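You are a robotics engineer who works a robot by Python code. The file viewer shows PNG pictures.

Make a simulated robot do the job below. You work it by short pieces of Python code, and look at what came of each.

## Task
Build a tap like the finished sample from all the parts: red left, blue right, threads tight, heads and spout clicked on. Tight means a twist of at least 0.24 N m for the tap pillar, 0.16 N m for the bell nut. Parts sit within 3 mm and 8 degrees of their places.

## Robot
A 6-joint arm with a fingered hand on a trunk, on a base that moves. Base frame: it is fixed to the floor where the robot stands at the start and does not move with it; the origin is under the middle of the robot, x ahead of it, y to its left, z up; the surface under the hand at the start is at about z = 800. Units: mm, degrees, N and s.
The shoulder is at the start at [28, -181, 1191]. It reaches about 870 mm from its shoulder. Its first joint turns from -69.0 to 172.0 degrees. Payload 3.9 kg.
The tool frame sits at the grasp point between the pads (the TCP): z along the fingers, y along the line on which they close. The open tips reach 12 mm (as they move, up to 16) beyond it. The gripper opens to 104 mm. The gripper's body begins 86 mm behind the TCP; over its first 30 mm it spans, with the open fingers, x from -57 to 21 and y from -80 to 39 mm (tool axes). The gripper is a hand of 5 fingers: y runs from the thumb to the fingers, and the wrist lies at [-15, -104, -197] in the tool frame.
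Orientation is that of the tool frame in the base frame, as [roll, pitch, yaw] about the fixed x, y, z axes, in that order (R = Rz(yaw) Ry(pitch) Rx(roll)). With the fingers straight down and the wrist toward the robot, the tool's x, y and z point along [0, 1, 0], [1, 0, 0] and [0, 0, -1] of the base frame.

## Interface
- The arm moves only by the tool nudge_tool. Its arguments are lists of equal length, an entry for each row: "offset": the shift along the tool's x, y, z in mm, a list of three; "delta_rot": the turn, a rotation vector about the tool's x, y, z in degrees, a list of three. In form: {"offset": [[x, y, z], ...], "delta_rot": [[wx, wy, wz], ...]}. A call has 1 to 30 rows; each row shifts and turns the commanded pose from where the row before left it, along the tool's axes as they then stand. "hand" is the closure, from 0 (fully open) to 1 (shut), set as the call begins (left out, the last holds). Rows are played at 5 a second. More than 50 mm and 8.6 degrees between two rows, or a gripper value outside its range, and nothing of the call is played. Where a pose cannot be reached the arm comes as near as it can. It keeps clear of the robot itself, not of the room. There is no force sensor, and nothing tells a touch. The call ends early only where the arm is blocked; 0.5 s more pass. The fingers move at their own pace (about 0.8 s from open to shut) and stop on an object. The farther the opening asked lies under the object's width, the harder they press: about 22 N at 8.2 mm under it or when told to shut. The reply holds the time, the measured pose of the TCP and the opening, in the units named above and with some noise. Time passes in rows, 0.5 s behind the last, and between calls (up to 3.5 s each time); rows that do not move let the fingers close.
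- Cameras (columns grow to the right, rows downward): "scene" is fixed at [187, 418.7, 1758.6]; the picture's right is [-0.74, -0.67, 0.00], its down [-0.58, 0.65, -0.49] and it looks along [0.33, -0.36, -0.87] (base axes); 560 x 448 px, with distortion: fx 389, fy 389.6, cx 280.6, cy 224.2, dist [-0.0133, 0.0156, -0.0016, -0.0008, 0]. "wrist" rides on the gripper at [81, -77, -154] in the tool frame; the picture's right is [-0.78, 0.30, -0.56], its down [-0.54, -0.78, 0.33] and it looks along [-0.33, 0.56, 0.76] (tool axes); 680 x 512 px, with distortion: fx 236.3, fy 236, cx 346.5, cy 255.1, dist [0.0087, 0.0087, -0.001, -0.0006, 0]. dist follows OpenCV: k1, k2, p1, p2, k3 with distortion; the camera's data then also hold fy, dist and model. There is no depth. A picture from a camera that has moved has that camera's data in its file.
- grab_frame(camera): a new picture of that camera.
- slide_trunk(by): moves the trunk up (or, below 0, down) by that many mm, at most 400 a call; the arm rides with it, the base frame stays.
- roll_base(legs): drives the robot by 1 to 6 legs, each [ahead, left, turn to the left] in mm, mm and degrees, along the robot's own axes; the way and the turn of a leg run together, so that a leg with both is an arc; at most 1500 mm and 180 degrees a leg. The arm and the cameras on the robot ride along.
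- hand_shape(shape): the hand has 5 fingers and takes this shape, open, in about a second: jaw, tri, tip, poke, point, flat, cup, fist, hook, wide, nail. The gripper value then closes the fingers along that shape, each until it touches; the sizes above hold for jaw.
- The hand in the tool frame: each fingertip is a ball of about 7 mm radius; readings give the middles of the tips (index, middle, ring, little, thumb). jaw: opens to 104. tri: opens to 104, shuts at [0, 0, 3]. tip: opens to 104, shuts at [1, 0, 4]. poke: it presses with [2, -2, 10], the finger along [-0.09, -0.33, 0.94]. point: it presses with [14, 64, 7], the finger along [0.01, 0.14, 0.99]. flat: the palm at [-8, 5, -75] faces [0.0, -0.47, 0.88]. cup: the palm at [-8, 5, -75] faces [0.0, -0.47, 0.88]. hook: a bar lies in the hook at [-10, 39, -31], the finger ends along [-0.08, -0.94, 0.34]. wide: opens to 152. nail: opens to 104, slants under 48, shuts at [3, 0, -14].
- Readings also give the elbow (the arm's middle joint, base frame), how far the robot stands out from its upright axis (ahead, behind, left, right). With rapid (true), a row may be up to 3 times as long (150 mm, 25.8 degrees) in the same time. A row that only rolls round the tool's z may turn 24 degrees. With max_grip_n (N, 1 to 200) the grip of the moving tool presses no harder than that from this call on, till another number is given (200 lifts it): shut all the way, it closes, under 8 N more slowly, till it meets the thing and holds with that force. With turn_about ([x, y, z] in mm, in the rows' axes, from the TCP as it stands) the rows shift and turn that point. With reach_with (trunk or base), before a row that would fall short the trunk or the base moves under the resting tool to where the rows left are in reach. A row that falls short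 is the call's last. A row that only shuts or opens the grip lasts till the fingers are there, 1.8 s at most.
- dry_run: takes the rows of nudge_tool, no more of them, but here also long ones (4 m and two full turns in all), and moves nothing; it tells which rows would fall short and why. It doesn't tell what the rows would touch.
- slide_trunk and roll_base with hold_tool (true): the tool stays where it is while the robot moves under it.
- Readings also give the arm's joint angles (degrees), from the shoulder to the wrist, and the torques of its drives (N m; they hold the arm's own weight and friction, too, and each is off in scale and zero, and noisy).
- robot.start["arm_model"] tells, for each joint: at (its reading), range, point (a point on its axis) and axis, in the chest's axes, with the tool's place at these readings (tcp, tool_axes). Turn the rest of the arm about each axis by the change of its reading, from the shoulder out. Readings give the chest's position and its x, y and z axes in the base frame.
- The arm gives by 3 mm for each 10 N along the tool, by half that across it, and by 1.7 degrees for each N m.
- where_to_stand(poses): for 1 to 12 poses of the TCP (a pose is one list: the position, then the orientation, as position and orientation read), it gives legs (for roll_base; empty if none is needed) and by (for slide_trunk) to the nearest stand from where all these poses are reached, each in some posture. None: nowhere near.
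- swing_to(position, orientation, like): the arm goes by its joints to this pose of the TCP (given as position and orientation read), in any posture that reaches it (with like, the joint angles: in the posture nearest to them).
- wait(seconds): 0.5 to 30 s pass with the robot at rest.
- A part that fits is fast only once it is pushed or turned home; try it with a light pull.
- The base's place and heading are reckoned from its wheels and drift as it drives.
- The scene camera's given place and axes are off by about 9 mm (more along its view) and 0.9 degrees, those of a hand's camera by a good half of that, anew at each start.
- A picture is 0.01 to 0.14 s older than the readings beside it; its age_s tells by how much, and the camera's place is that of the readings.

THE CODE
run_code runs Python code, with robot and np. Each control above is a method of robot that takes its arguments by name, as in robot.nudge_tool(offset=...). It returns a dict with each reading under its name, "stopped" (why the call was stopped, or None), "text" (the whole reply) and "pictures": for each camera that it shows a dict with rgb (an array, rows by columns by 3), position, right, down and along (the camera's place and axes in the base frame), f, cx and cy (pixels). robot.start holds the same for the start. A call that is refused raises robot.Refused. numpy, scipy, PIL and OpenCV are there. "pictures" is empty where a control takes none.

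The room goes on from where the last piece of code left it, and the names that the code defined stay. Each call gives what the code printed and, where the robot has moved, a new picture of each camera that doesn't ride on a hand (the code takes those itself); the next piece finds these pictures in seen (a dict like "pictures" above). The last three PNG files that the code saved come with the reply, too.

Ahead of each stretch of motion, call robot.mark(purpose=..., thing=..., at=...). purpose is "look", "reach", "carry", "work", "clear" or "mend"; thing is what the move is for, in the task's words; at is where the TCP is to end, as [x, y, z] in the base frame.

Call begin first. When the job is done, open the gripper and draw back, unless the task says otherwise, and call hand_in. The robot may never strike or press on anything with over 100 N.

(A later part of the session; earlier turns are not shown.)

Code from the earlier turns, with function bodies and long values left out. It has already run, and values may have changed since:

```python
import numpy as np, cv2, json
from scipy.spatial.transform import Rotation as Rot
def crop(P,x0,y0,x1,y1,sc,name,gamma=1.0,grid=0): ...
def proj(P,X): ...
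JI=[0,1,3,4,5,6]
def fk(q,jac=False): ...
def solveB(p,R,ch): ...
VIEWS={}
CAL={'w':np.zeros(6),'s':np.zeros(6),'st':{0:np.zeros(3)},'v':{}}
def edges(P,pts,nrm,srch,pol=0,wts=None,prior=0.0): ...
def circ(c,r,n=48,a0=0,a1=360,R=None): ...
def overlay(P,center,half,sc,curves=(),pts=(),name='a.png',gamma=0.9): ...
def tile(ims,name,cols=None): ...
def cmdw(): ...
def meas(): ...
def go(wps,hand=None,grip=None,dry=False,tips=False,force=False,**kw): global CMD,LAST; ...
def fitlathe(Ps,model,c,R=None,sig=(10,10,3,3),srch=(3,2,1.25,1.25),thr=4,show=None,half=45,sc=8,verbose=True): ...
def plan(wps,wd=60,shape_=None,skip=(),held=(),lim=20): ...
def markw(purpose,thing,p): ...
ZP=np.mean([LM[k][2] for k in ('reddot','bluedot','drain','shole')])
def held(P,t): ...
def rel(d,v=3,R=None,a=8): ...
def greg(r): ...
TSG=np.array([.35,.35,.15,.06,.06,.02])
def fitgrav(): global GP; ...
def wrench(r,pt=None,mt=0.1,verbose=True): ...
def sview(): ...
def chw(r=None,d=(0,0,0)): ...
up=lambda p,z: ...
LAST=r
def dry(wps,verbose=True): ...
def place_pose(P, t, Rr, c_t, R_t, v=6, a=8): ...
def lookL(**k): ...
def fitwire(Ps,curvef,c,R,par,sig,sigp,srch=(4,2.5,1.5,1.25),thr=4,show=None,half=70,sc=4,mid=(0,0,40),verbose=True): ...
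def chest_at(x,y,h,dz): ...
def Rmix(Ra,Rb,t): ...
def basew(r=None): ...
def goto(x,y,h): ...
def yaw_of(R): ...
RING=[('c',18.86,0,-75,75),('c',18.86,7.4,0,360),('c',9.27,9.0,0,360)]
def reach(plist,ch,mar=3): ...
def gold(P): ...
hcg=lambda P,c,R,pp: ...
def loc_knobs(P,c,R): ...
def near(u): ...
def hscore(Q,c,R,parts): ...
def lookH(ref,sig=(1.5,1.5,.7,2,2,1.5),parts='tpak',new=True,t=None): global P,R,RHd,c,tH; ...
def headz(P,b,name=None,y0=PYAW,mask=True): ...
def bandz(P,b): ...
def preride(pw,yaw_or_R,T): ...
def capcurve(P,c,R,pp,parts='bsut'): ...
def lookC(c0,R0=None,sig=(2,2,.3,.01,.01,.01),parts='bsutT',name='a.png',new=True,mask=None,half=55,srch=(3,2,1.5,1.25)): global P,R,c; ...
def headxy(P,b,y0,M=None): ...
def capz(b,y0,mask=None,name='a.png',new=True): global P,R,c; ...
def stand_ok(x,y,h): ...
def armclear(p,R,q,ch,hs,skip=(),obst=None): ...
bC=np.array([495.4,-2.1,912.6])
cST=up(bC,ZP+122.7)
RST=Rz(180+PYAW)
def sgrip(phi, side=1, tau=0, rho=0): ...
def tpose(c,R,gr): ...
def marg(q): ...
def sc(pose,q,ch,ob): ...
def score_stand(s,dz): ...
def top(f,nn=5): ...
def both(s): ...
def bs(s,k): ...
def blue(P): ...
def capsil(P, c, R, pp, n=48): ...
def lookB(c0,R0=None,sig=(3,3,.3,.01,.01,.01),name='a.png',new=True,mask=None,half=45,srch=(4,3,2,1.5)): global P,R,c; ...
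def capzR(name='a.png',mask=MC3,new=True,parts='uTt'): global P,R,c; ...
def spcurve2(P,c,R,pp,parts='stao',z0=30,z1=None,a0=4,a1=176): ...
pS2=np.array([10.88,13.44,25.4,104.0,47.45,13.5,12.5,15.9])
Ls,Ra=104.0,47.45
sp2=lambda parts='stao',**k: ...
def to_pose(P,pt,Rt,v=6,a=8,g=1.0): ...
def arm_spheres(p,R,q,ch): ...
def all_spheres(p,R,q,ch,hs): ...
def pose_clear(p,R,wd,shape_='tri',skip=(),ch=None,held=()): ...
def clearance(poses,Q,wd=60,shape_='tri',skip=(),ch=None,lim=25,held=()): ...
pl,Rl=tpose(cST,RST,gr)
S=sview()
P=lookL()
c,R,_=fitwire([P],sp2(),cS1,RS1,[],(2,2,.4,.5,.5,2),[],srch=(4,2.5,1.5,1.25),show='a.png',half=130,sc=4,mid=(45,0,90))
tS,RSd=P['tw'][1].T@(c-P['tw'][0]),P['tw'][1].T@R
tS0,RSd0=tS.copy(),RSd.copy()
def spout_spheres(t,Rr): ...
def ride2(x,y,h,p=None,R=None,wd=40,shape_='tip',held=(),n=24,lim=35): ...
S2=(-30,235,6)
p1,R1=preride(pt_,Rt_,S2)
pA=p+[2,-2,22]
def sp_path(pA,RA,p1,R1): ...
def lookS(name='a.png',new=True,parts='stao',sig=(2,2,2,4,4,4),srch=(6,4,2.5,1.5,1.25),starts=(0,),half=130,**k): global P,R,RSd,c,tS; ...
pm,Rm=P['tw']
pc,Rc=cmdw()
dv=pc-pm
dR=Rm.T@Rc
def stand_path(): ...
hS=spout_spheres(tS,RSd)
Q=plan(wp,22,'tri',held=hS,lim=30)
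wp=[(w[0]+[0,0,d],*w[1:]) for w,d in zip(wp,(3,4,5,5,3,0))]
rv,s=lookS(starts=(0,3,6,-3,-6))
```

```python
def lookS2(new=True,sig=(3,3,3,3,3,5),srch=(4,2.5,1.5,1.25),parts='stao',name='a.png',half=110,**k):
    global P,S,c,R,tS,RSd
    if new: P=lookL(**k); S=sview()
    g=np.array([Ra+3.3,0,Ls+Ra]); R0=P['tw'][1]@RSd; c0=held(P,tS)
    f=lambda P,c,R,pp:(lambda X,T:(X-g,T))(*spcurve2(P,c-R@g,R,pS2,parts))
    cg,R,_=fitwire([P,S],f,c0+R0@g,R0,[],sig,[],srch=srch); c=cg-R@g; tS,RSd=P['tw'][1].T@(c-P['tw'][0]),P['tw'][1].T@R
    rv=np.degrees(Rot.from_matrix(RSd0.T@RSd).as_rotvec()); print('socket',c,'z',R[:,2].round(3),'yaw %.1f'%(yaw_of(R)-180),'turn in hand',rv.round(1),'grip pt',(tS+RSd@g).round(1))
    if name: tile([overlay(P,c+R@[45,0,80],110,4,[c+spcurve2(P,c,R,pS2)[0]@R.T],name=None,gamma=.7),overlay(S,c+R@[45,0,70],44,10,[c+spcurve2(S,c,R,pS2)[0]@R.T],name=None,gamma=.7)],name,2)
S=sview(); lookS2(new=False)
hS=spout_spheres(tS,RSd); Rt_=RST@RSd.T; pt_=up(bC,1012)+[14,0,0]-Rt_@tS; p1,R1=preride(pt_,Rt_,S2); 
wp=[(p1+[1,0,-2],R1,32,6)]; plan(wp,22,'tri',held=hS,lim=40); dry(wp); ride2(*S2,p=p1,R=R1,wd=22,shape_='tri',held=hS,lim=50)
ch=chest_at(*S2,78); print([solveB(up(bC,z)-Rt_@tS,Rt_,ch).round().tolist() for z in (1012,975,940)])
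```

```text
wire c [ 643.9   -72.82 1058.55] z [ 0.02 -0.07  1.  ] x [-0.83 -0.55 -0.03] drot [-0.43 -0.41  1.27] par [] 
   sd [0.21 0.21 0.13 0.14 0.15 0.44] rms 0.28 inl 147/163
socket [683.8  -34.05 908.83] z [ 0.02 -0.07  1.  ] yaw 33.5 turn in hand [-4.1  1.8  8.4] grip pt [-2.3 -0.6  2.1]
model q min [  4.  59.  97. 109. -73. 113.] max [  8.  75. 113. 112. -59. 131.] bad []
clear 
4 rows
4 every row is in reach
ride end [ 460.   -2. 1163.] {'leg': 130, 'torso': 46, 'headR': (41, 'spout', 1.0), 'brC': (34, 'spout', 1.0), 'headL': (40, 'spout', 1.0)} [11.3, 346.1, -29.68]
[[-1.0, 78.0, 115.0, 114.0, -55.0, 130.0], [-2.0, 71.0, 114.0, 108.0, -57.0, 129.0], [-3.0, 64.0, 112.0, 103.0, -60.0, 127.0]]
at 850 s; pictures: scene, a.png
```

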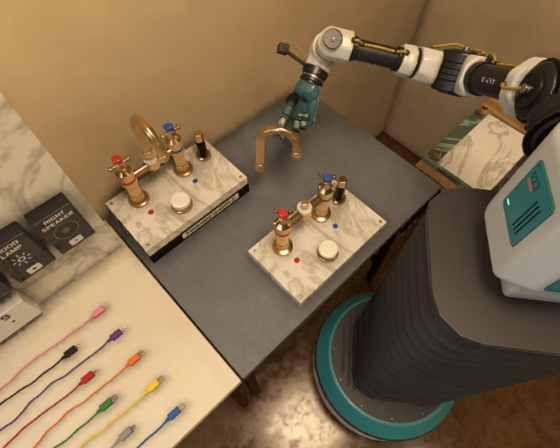

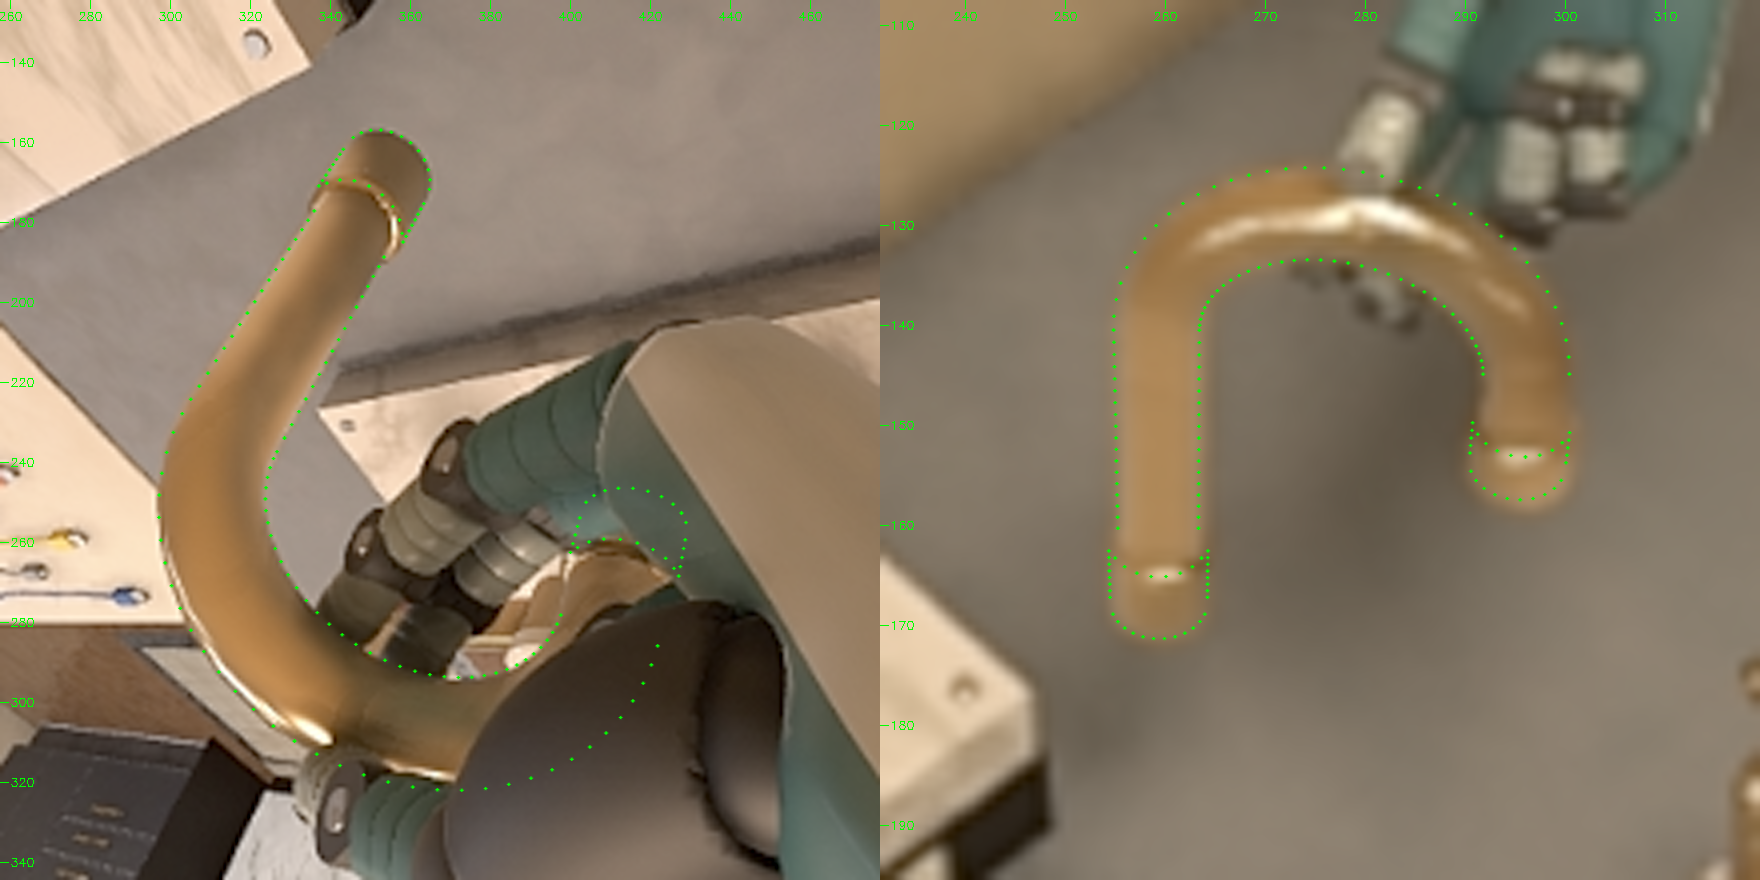

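```python
xs=[]
for st in sorted(CAL['st']):
    rr_=[VIEWS[v]['read'] for v in VIEWS if v[0]=='W' and VIEWS[v].get('stand')==st and 'read' in VIEWS[v] and 'robot x, y, heading' in VIEWS[v]['read']]
    if rr_: xs.append((st,np.round(rr_[0]['robot x, y, heading']).astype(int).tolist()))
print(xs)
out=[]
for h in (-6,-3,0,3,6):
  for y in (210,240,270,300):
    for x in (-45,-20,5):
        ok,Q=reach([(up(bC,z)-Rt_@tS,Rt_) for z in (1012,960,935)],chest_at(x,y,h,78),3)
        if ok.all(): out.append((min(marg(q_) for q_ in Q)-max(0,Q[0][1]-68),(x,y,h),Q[0].round().astype(int).tolist(),Q[1].round().astype(int).tolist()))
for o in sorted(out,key=lambda a:-a[0])[:10]: print(round(o[0]),*o[1:])
```

```text
[(0, [-1, 3, 0]), (1, [-18, 390, 0]), (2, [-2, 508, 0]), (3, [16, 336, 0]), (4, [98, 129, 25]), (5, [12, 395, 0]), (6, [103, 187, 9]), (7, [63, 249, 12]), (8, [103, 185, 9]), (9, [111, 40, 27]), (10, [14, 393, 2]), (11, [96, -84, 37])]
40 (-45, 300, 3) [13, 65, 101, 109, -75, 125] [10, 60, 99, 105, -75, 120]
39 (-20, 300, 0) [13, 63, 105, 108, -76, 126] [9, 58, 102, 104, -76, 121]
38 (-45, 270, 3) [13, 62, 106, 105, -75, 130] [10, 57, 103, 100, -74, 125]
36 (5, 300, -3) [13, 62, 108, 108, -78, 127] [9, 57, 105, 103, -77, 122]
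34 (-20, 270, 0) [13, 60, 110, 104, -76, 131] [9, 55, 107, 99, -76, 126]
33 (-45, 240, 3) [14, 57, 111, 99, -76, 135] [10, 52, 108, 95, -75, 130]
32 (-45, 300, 6) [2, 78, 102, 121, -63, 119] [1, 70, 100, 114, -65, 117]
31 (5, 270, -3) [13, 58, 113, 103, -77, 132] [9, 53, 110, 98, -77, 127]
31 (-45, 270, 0) [20, 52, 104, 98, -84, 131] [16, 48, 102, 94, -82, 126]
31 (-45, 300, 0) [20, 55, 100, 101, -84, 127] [16, 51, 97, 98, -83, 121]
at 850 s; pictures: none, as the robot has not moved
```

```python
S2=(-15,300,0); p1,R1=preride(pt_,Rt_,S2); print(p1)
wp=[(p1+[1,0,-2],R1,32,6)]; Q=plan(wp,22,'tri',held=hS,lim=40); ok=dry(wp); ride2(*S2,p=p1,R=R1,wd=22,shape_='tri',held=hS,lim=50); print(np.round(Q[-1]))
```

```text
[ 643.24  -56.55 1162.98]
model q min [ 10.  57.  94. 108. -78. 111.] max [ 16.  63. 103. 108. -76. 125.] bad []
clear 
4 rows
4 every row is in reach
ride end [ 460.   -2. 1163.] {'leg': 103, 'torso': 46, 'headR': (40, 'spout', 0.9), 'brC': (34, 'spout', 1.0), 'headL': (40, 'spout', 1.0)} [27.9, 406.1, -35.68]
[ 16.  63. 103. 108. -78. 125.]
at 850 s; pictures: scene
```

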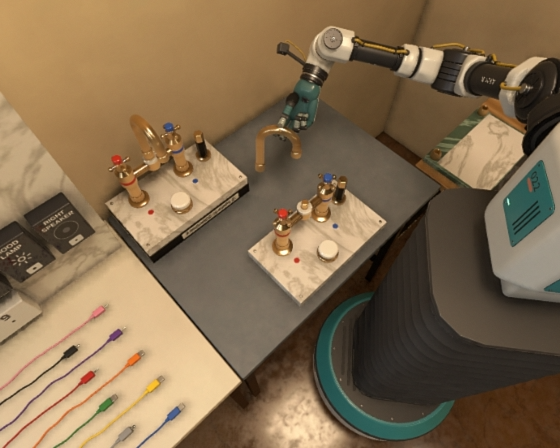

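```python
markw('carry','spout',cST-Rt_@tS)
go(wp,tips=True)
rv,s=lookS(None)
if c[2]>1006 and s>45:
    goto(*S2)
    P=lookL(stand=True,srch=(16,12,8,5,3,2,1.25)); print(basew(),meas()[0],P['tw'][0],LAST['width'],LAST['fingertips'])
    S=sview(); lookS2(new=False); crop(P,0,0,680,512,2,'b.png',.8)
```

```text
t 851.0 pos [ 642.63  -56.74 1163.1 ] yaw 15.2 dev [-1.61 -0.19  2.12] rdev [-0.89 -0.11  0.24] w 18.7 stop None
   q [15.6, 63.9, 0.0, 104.7, 108.0, -77.7, 126.6] tau [10.62, 14.1, 0.29, 2.96, 0.18, 1.02, -0.05]
   tips [[7.8, 15.3, 3.8], [-10.0, 15.0, 3.8], [-24.1, -3.8, -65.8], [-36.9, -6.2, -71.2], [-1.3, -15.8, 1.9]]
W261
loc W261 [-0.44  1.24  1.07 -0.17 -0.2  -0.08]  rms 0.18 inl 226/238 ['bluedot', 'smp_red', 'smp_blue', 'eF', 'eR', 'eL', 'sFL', 'sNR', 'smp_sNR', 'smp_sNL', 'esN', 'esR']
wire c [ 639.16  -52.51 1164.36] z [0.   0.01 1.  ] x [-0.86 -0.52  0.  ] drot [ 0.33  0.11 -0.97] par [] 
   sd [0.39 0.56 0.3  0.22 0.18 0.57] rms 0.25 inl 61/67
score [69] socket [ 682.6   -27.14 1012.76] z [0.   0.01 1.  ] turn in hand [-4.5  1.8  7.4] grip pt [-2.1 -0.9  2.6]
854.2 [-13.6, 305.5, 2.0] None [ 462.57    9.55 1160.7 ] [ 464.01    8.79 1158.58]
W262
loc W262 [-0.38  0.87 -0.72 -0.03 -0.13 -0.15] [-19.37 -28.81  -2.25] rms 0.14 inl 266/271 ['reddot', 'bluedot', 'smp_red', 'smp_blue', 'eF', 'eN', 'eL', 'smp_sNR', 'smp_sNL', 'esN', 'esR']
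(np.float64(-20.551471114277625), np.float64(296.6563301332075), np.float64(-0.2547587449134445)) [ 457.27   -7.08 1160.7 ] [ 457.26   -7.13 1163.41] 18.3 [[7.7, 15.2, 3.8], [-10.0, 15.0, 3.8], [-24.1, -3.8, -65.8], [-36.9, -6.2, -71.2], [-1.3, -15.8, 1.9]]
wire c [ 456.6    -4.55 1164.21] z [0.01 0.   1.  ] x [-1.    0.09  0.01] drot [ 0.31  0.39 -0.11] par [] 
   sd [0.14 0.22 0.14 0.16 0.09 0.28] rms 0.21 inl 143/153
socket [ 506.05   -8.92 1012.39] z [0.01 0.   1.  ] yaw -4.9 turn in hand [-4.8  1.4  7.3] grip pt [-1.5 -0.9  2.2]
at 854 s; pictures: scene, a.png, b.png
```

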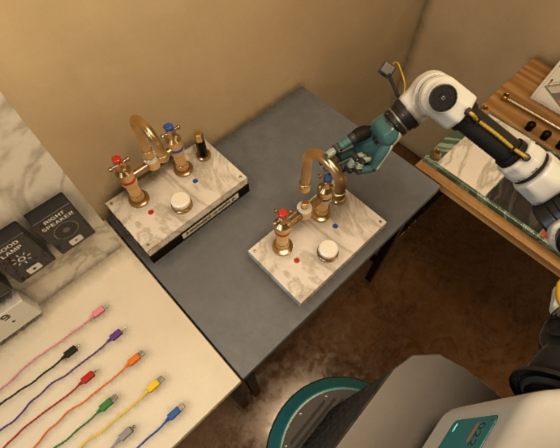

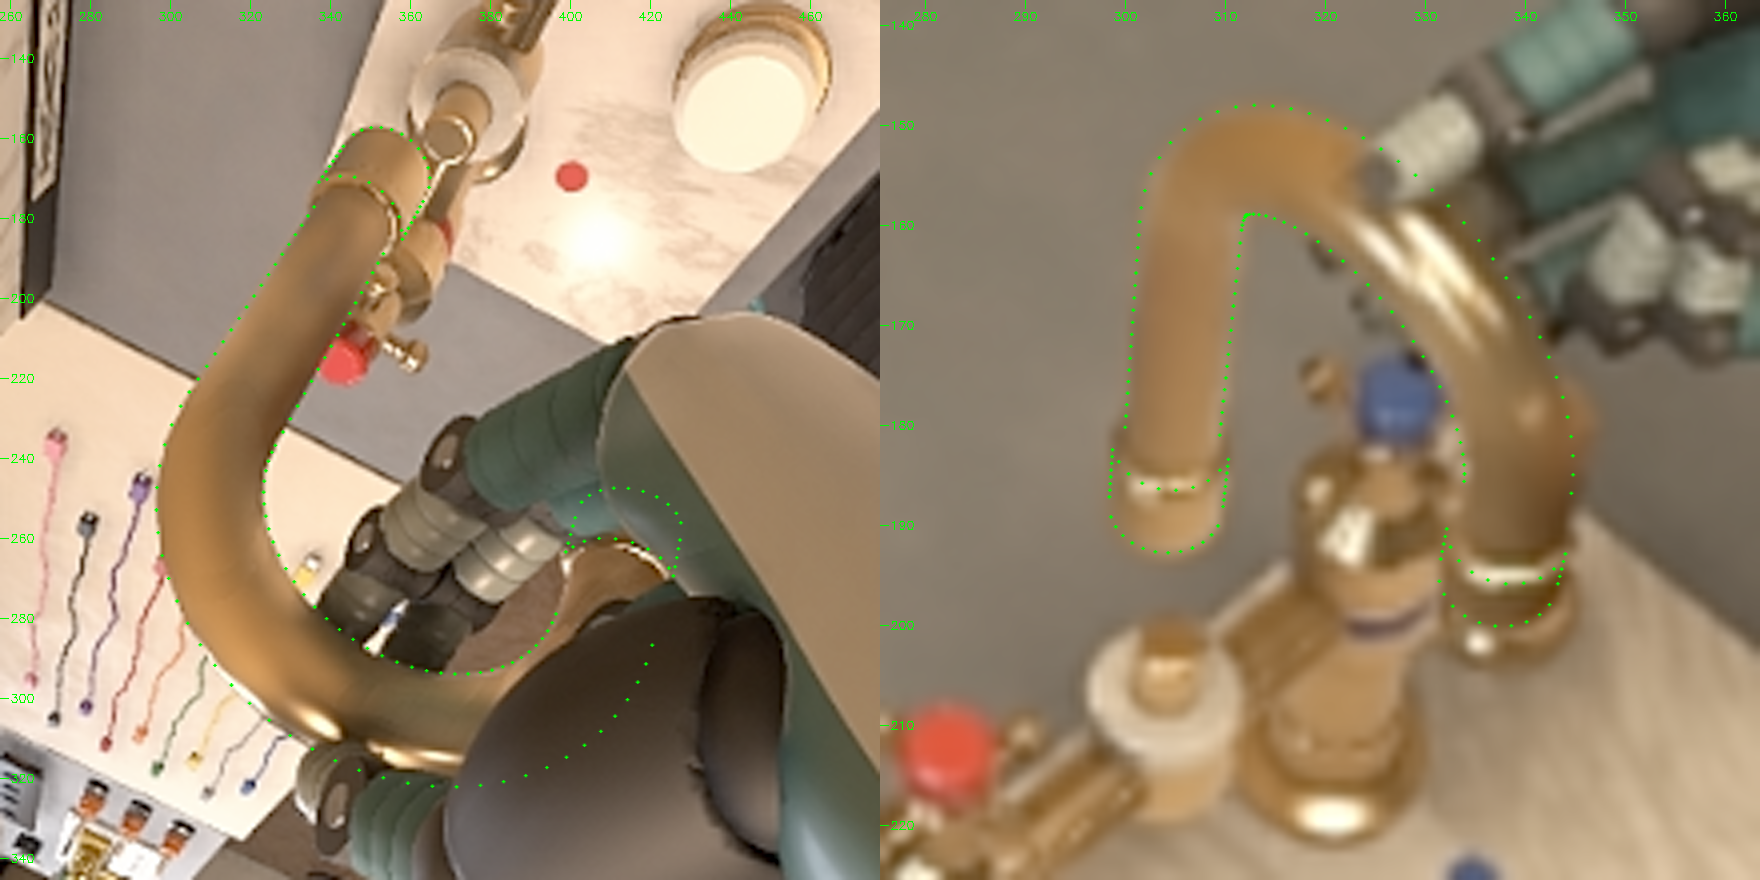

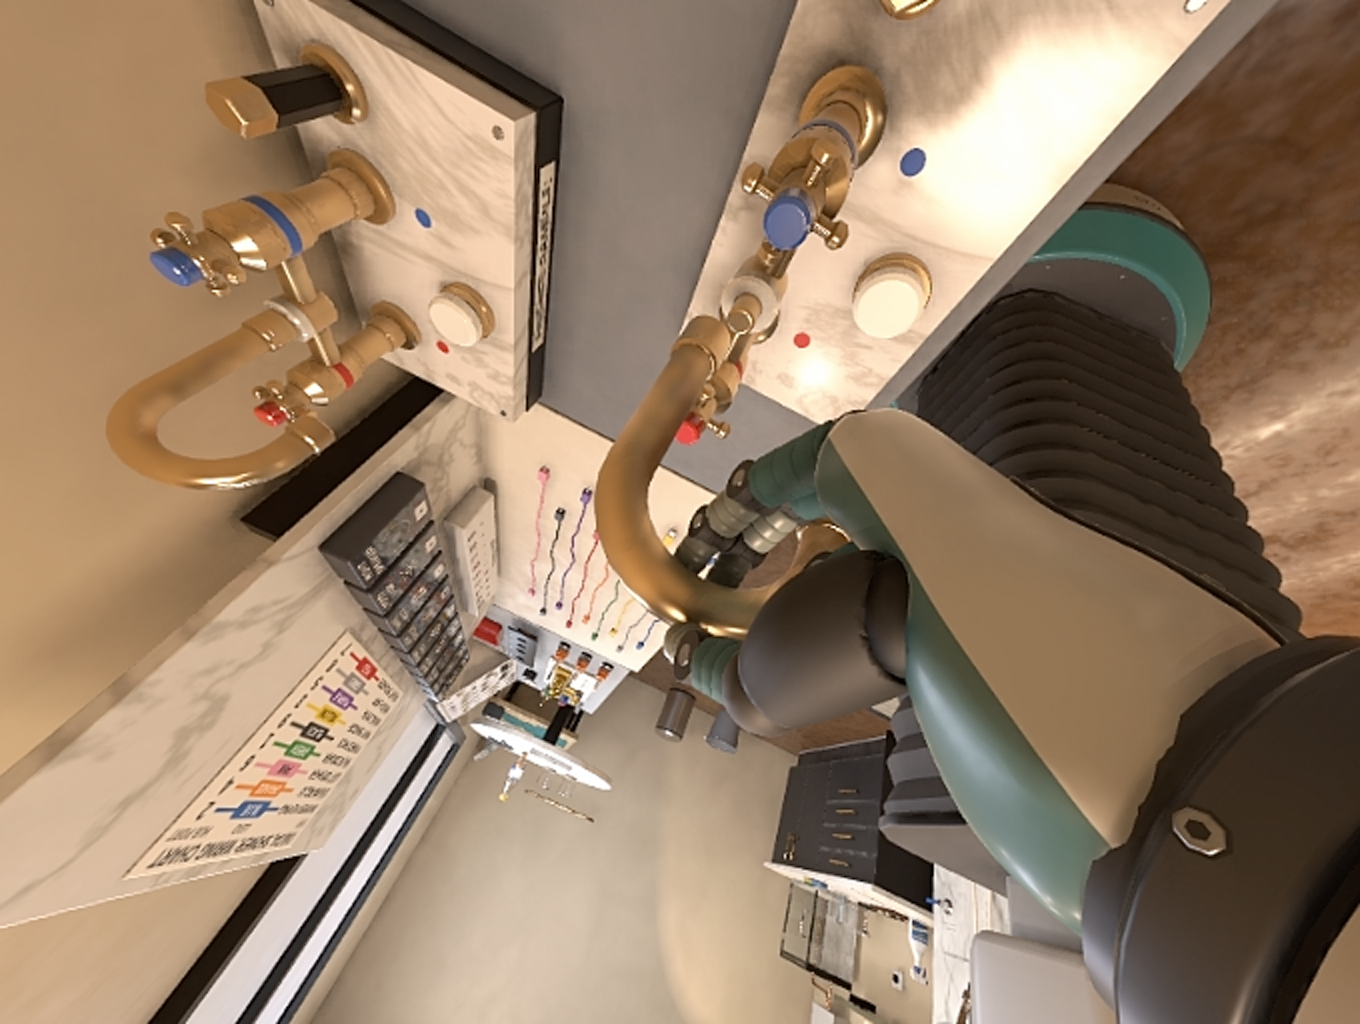

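```python
print(RING)
POST=[('c',7.7,141.6,-180,180),('s',8.5,124,139,(1,-1)),('c',8.5,122.3,-70,70),('c',18.6,122.3,-150,150)]
for Ps in ([P],[S],[P,S]):
    cp,_=fitlathe(Ps,POST,up(bC,ZP),sig=(1.5,1.5,.2,.01),srch=(2,1.25,1.25),show='a.png' if len(Ps)==2 else None,half=25,sc=14)
cPost=cp.copy()
w=place_pose(P,tS,RSd,up(cPost,979),RST,v=10); plan([w],22,'tri',held=spout_spheres(tS,RSd),lim=25); dry([w])
```

```text
[('c', 18.86, 0, -75, 75), ('c', 18.86, 7.4, 0, 360), ('c', 9.27, 9.0, 0, 360)]
fit c [495.42  -2.62 830.79] tilt [-0.  0.] sd [0.14 0.19 0.2  0.01 0.01] rms 0.34 inl 48/58
fit c [494.39  -0.37 830.77] tilt [-0. -0.] sd [0.28 0.31 0.2  0.01 0.01] rms 0.26 inl 50/55
fit c [495.16  -2.43 830.75] tilt [-0. -0.] sd [0.13 0.17 0.19 0.01 0.01] rms 0.37 inl 80/108
model q min [ 10.  63. 103. 108. -77. 120.] max [ 14.  63. 104. 108. -74. 124.] bad []
clear brC/spout -4@3, ringC/spout 17@3
4 rows
4 every row is in reach
at 854 s; pictures: scene, a.png
```

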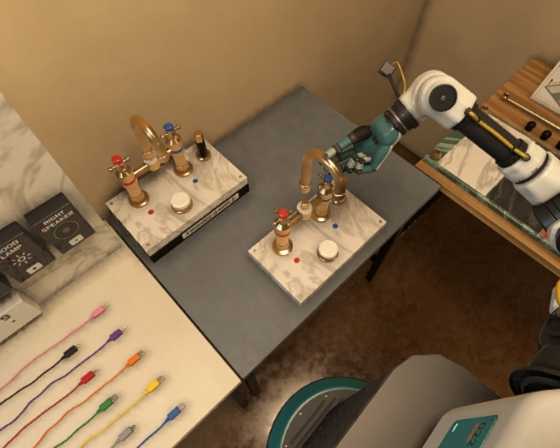

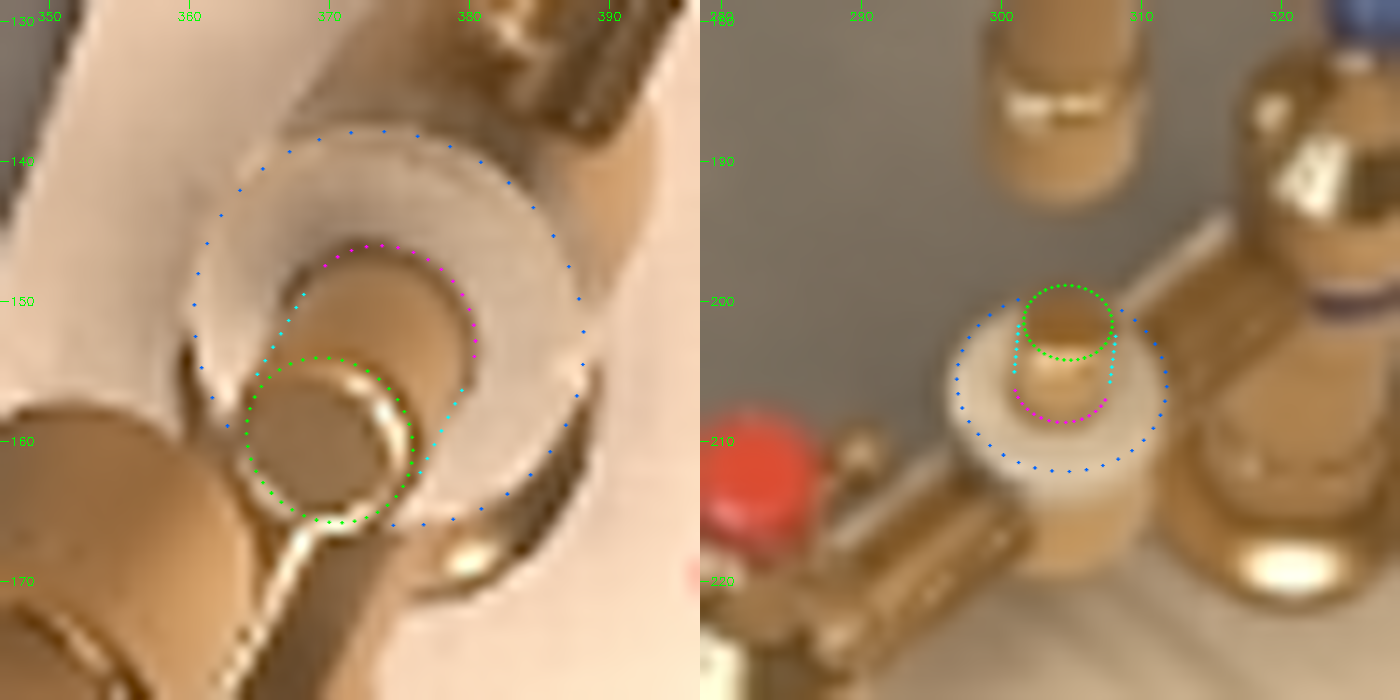

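```python
SH=np.array([1.0,-1.9,0]); cPost=np.array([495.4,-2.35,ZP])
def sview2():
    S=sview(); S['position']=S['position']+SH; return S
S=sview2(); lookS2(new=False,name=None)
w=place_pose(P,tS,RSd,up(cPost,978.5),RST,v=10); go([w],tips=True)
def lookSP(parts='stao',sig=(2,2,2,1.5,1.5,2)):
    global P,S,cp
    P=lookL(); S=sview2(); lookS2(new=False,parts=parts,sig=sig,srch=(3,2,1.5,1.25))
    cr,_=fitlathe([P],[('c',18.86,120.4,-130,130),('c',18.86,112.9,-60,60)],up(bC,ZP),sig=(1,1,.1,.01),srch=(2,1.25,1.25),verbose=False)
    print('off post',(c-cPost)[:2],'height %.1f'%(c[2]-ZP),'ring',(cr-cPost)[:2])
    tile([overlay(P,c+R@[0,0,5],30,12,[c+spcurve2(P,c,R,pS2,'st')[0]@R.T,circ(up(cPost,ZP+120.4),18.86,50)],name=None,gamma=.8),overlay(S,c+R@[0,0,5],20,18,[c+spcurve2(S,c,R,pS2,'st')[0]@R.T,circ(up(cPost,ZP+120.4),18.86,50)],name=None,gamma=.8)],'b.png',2)
lookSP(); F0=wrench(LAST,mt=.5)
```

```text
wire c [ 456.22   -5.73 1165.21] z [ 0.01 -0.    1.  ] x [-1.    0.09  0.01] drot [ 0.23 -0.15 -0.22] par [] 
   sd [0.16 0.22 0.17 0.15 0.1  0.32] rms 0.25 inl 143/156
socket [ 506.05   -9.67 1013.51] z [ 0.01 -0.    1.  ] yaw -5.1 turn in hand [-5.   1.5  7.1] grip pt [-1.4 -1.9  0.9]
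t 855.3 pos [ 444.51   -0.57 1127.7 ] yaw -19.8 dev [-2.76  0.55  4.37] rdev [-0.75  0.54 -0.26] w 17.6 stop None
   q [10.1, 63.3, 0.0, 105.7, 107.2, -74.2, 122.8] tau [10.43, 14.31, 0.21, 2.85, 0.24, 0.91, -0.1]
   tips [[7.7, 15.2, 3.8], [-10.0, 15.0, 3.8], [-24.1, -3.8, -65.8], [-36.9, -6.2, -71.2], [-1.3, -15.8, 1.9]]
W263
loc W263 [-0.78  1.08 -0.45 -0.06 -0.09 -0.15]  rms 0.13 inl 277/284 ['reddot', 'bluedot', 'smp_red', 'smp_blue', 'eF', 'eN', 'eL', 'sFL', 'smp_sNR', 'smp_sNL', 'esN', 'esR']
wire c [ 444.7     1.37 1130.26] z [0.01 0.01 1.  ] x [-1.    0.05  0.01] drot [-0.64  0.48  1.31] par [] 
   sd [0.16 0.24 0.14 0.18 0.1  0.28] rms 0.18 inl 138/154
socket [494.21  -2.73 978.46] z [0.01 0.01 1.  ] yaw -2.8 turn in hand [-4.3  1.1  8.4] grip pt [-1.1 -2.   0.7]
off post [-1.19 -0.38] height 147.7 ring [-0.17  0.54]
   F [-5.8 -1.9  3.5] M [ 0.12 -0.6  -0.79] sd Mz 0.49 dtau [ 0.48  1.42  0.27  0.21  0.33 -0.08]
at 855 s; pictures: scene, a.png, b.png
```

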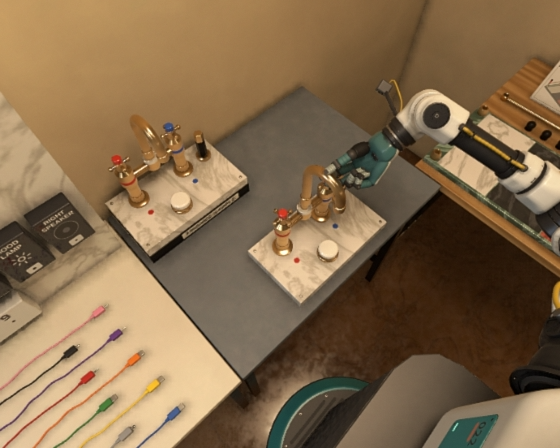

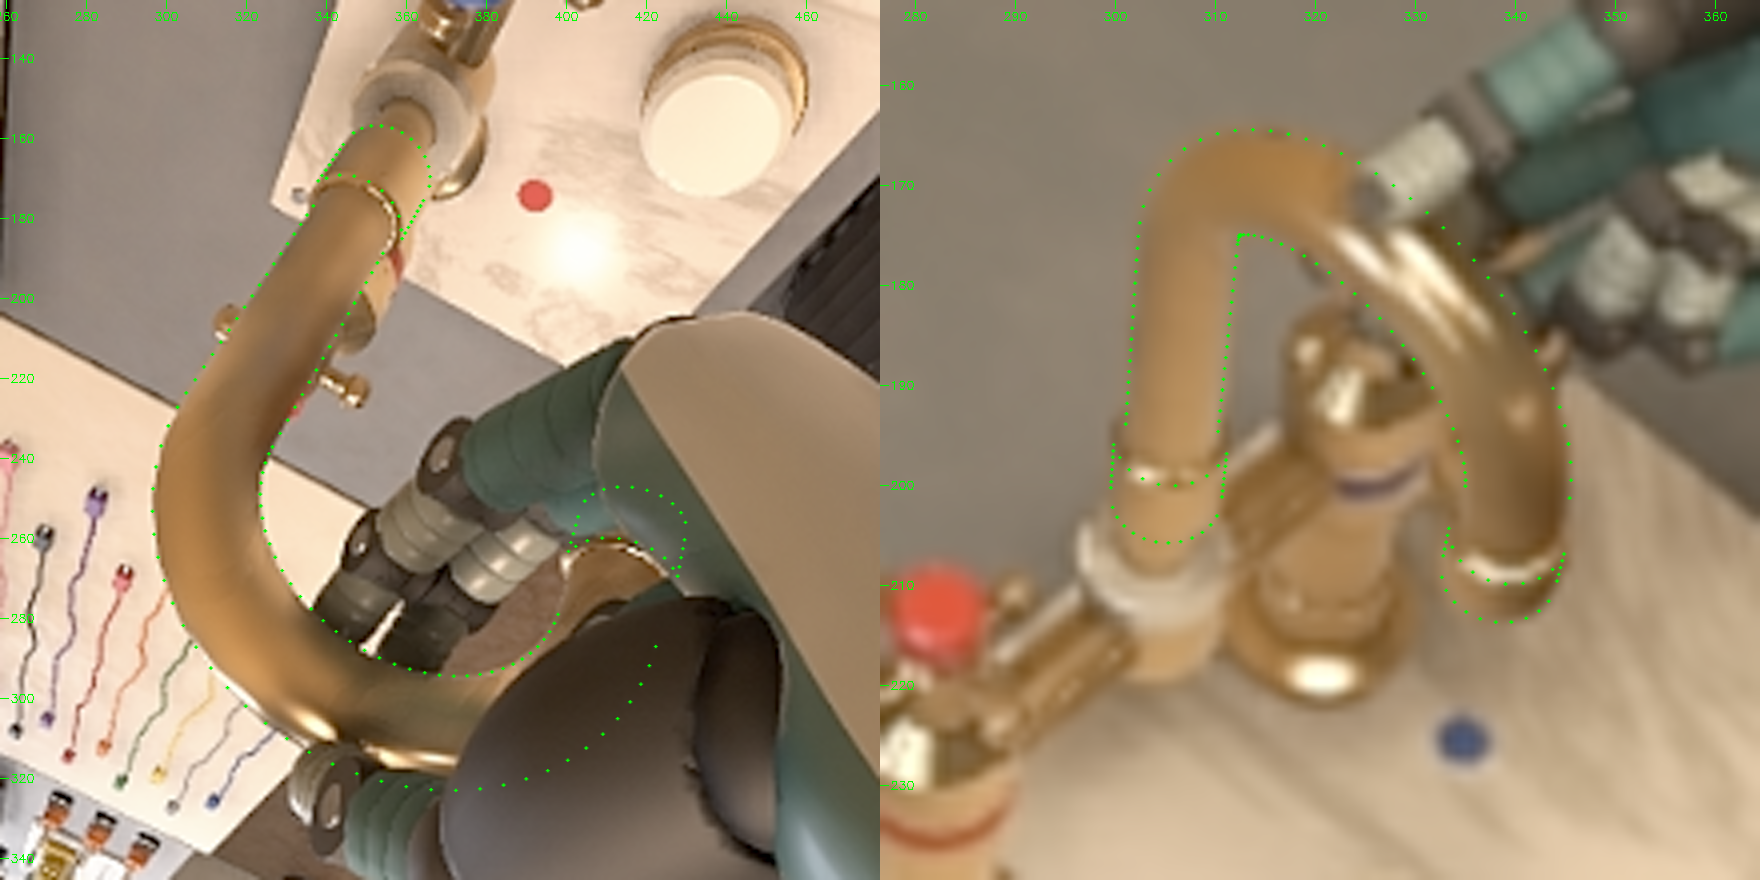

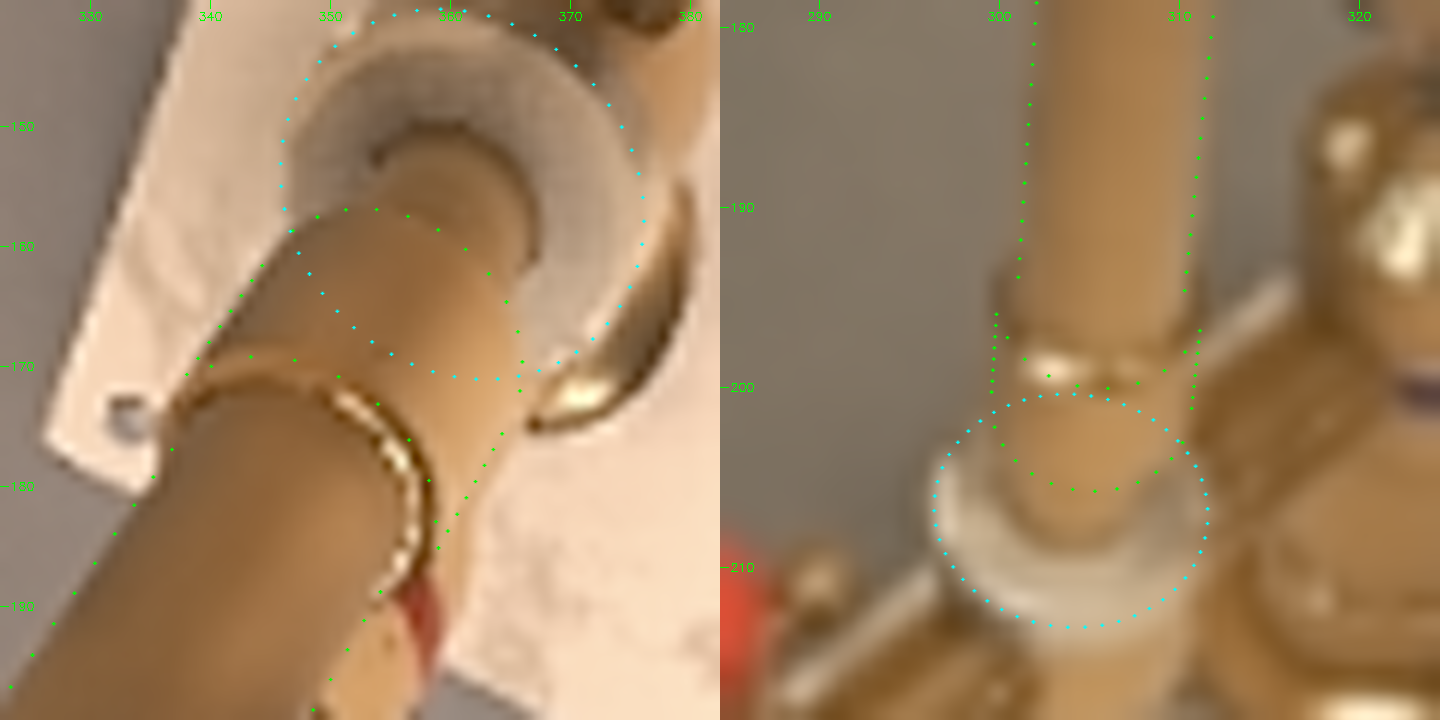

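```python
dt0=np.array(LAST['joint torques'])[JI]-greg(LAST)@GP
def dF(pt):
    r=LAST; q=np.array(r['joint angles'])[JI]; _,_,J,pts=fk(q,True); ch=chw(); ax=(J[3:]/200).T@ch[1].T; pts=np.array(pts)@ch[1].T+ch[0]
    A=np.c_[np.cross(ax,(np.array(pt)-pts)/1000),ax]; d=np.array(r['joint torques'])[JI]-greg(r)@GP-dt0; sg=TSG*1.8
    x=np.linalg.lstsq(np.r_[A/sg[:,None],np.diag(1/np.array([20,20,20,.15,.15,.03]))],np.r_[d/sg,np.zeros(6)],rcond=None)[0]; print('   dF',x[:3].round(1),'M',x[3:].round(2),'dtau',d.round(2)); return x
markw('work','spout',cST-R@RSd.T@tS)
w=place_pose(P,tS,RSd,np.array([495.3,-2.1,975.5]),Rmix(R,RST,.7),v=2); go([w,(w[0]+[0,0,-11.5],w[1],3,8)],tips=True); dF(up(cPost,965))
lookSP()
```

```text
t 857.0 pos [ 444.26   -1.96 1115.1 ] yaw -20.3 dev [-3.31 -0.94  6.48] rdev [-0.88  0.54 -0.02] w 17.6 stop None
   q [8.1, 63.0, 0.0, 105.2, 107.0, -72.4, 121.0] tau [10.66, 13.49, 0.34, 2.79, 0.22, 0.75, -0.03]
   tips [[7.7, 15.2, 3.8], [-10.0, 15.0, 3.8], [-24.1, -3.8, -65.8], [-36.9, -6.2, -71.2], [-1.3, -15.8, 1.9]]
   dF [ 0.1  0.2 -0.8] M [ 0.01  0.05 -0.  ] dtau [ 0.39 -0.9  -0.16 -0.03 -0.15  0.07]
W264
loc W264 [-0.13  0.69 -1.17  0.04 -0.12 -0.12]  rms 0.13 inl 267/271 ['reddot', 'bluedot', 'smp_red', 'smp_blue', 'eF', 'eN', 'eL', 'sFL', 'smp_sNR', 'smp_sNL', 'esN', 'esR']
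wire c [ 443.21   -0.17 1116.83] z [-0.01  0.    1.  ] x [-1.    0.05 -0.01] drot [ 0.08 -0.44  0.27] par [] 
   sd [0.18 0.23 0.16 0.17 0.11 0.32] rms 0.28 inl 141/160
socket [494.66  -3.42 965.65] z [-0.01  0.    1.  ] yaw -3.0 turn in hand [-4.4  1.6  8.7] grip pt [-1.5 -2.3  0.5]
off post [-0.74 -1.07] height 134.9 ring [0.05 0.81]
at 857 s; pictures: scene, a.png, b.png
```

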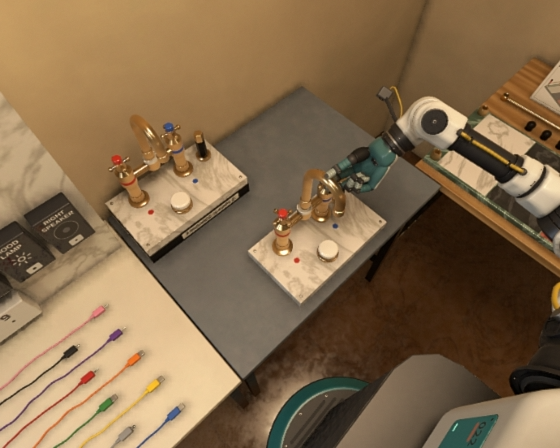

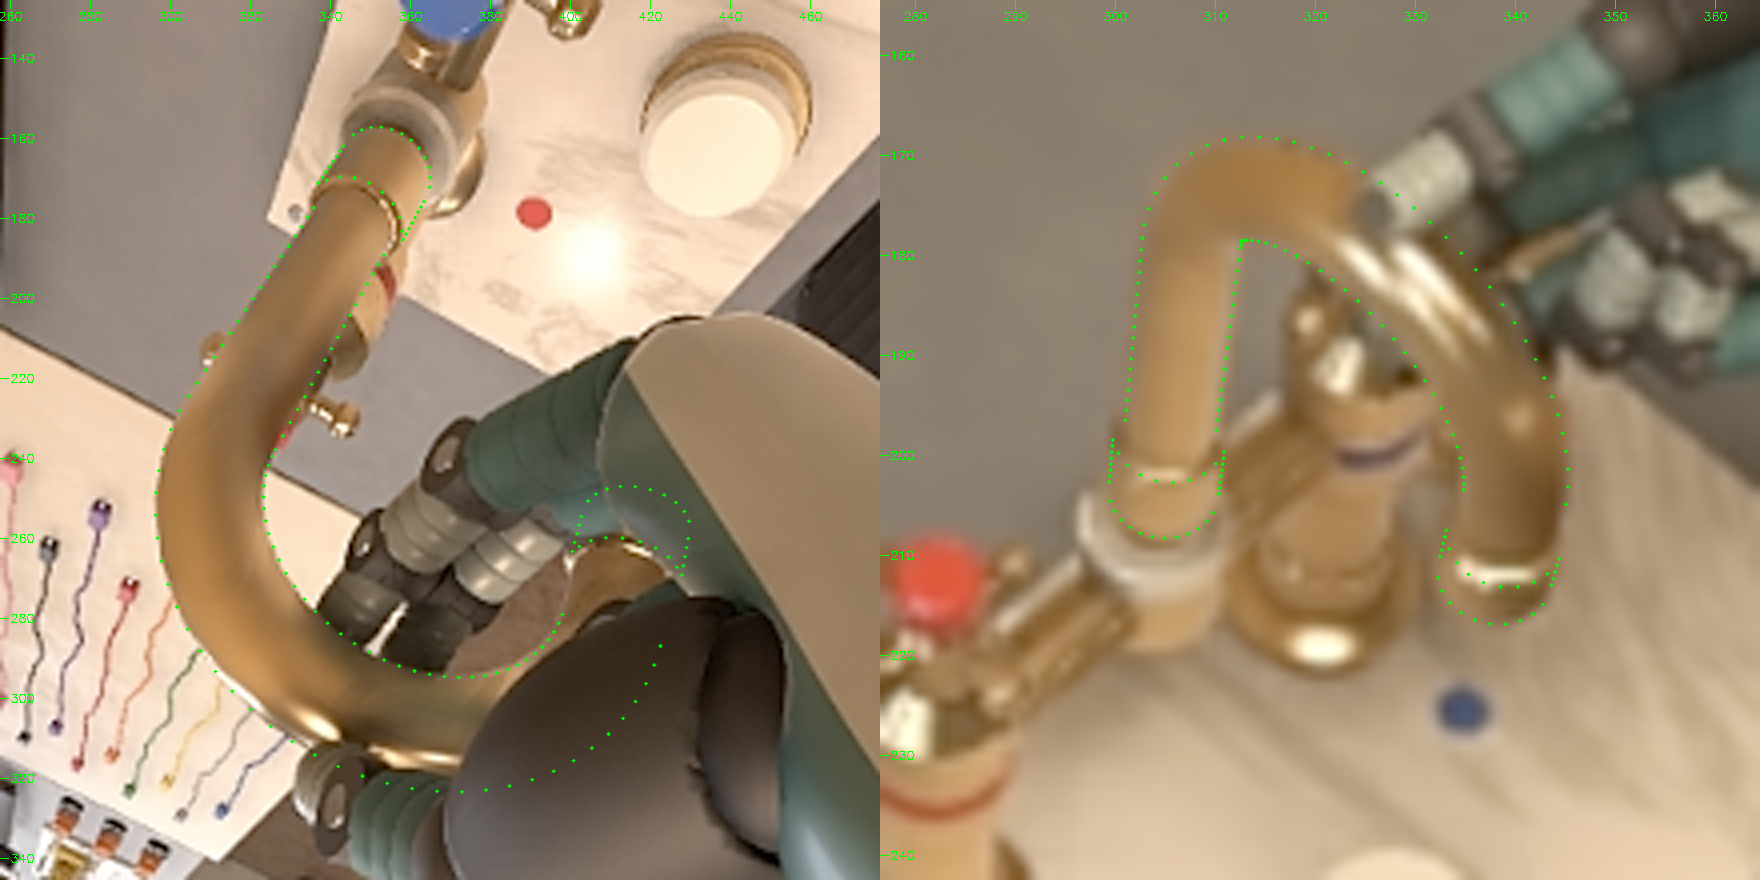

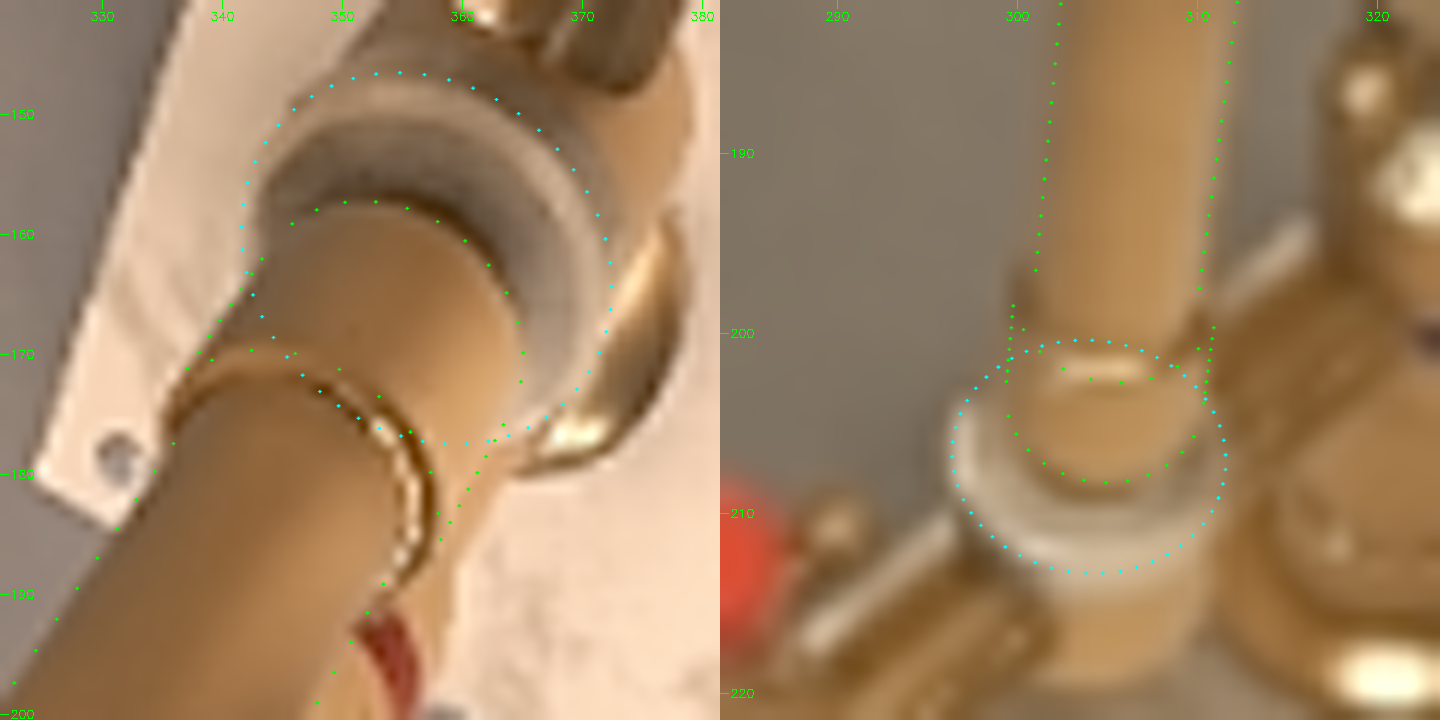

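```python
go([rel([1.4,1.2,-4],3),rel([1.6,1.3,-15],3)],tips=True); dF(up(cPost,960))
lookSP()
```

```text
t 858.7 pos [ 444.68    1.02 1099.8 ] yaw -20.2 dev [-4.49  0.74  6.18] rdev [-0.57  0.21  0.11] w 17.5 stop None
   q [8.1, 60.3, 0.0, 103.9, 105.0, -73.2, 119.7] tau [7.26, 12.33, 0.32, 1.44, -0.79, 0.12, 0.01]
   tips [[8.7, 12.9, 2.3], [-8.5, 12.3, 3.2], [-24.1, -3.8, -65.8], [-36.9, -6.2, -71.2], [-0.6, -19.0, 3.5]]
   dF [ 2.5  0.5 -9.5] M [-0.13 -0.14  0.01] dtau [-3.12 -1.84 -1.82 -1.07 -0.77  0.11]
W265
loc W265 [-0.98  0.68 -0.77  0.06 -0.15 -0.16]  rms 0.15 inl 273/278 ['reddot', 'bluedot', 'smp_red', 'smp_blue', 'eF', 'eN', 'eL', 'sFL', 'smp_sNR', 'smp_sNL', 'esN', 'esR']
wire c [ 443.67    1.35 1105.65] z [-0.01  0.01  1.  ] x [-1.    0.06 -0.01] drot [-0.48  0.28 -0.25] par [] 
   sd [0.17 0.26 0.16 0.19 0.1  0.3 ] rms 0.32 inl 134/154
socket [495.2   -2.59 954.52] z [-0.01  0.01  1.  ] yaw -3.1 turn in hand [-3.9  1.3  8.4] grip pt [-1.3 -4.5  0.5]
off post [-0.2  -0.24] height 123.7 ring [0.   0.46]
at 859 s; pictures: scene, a.png, b.png
```

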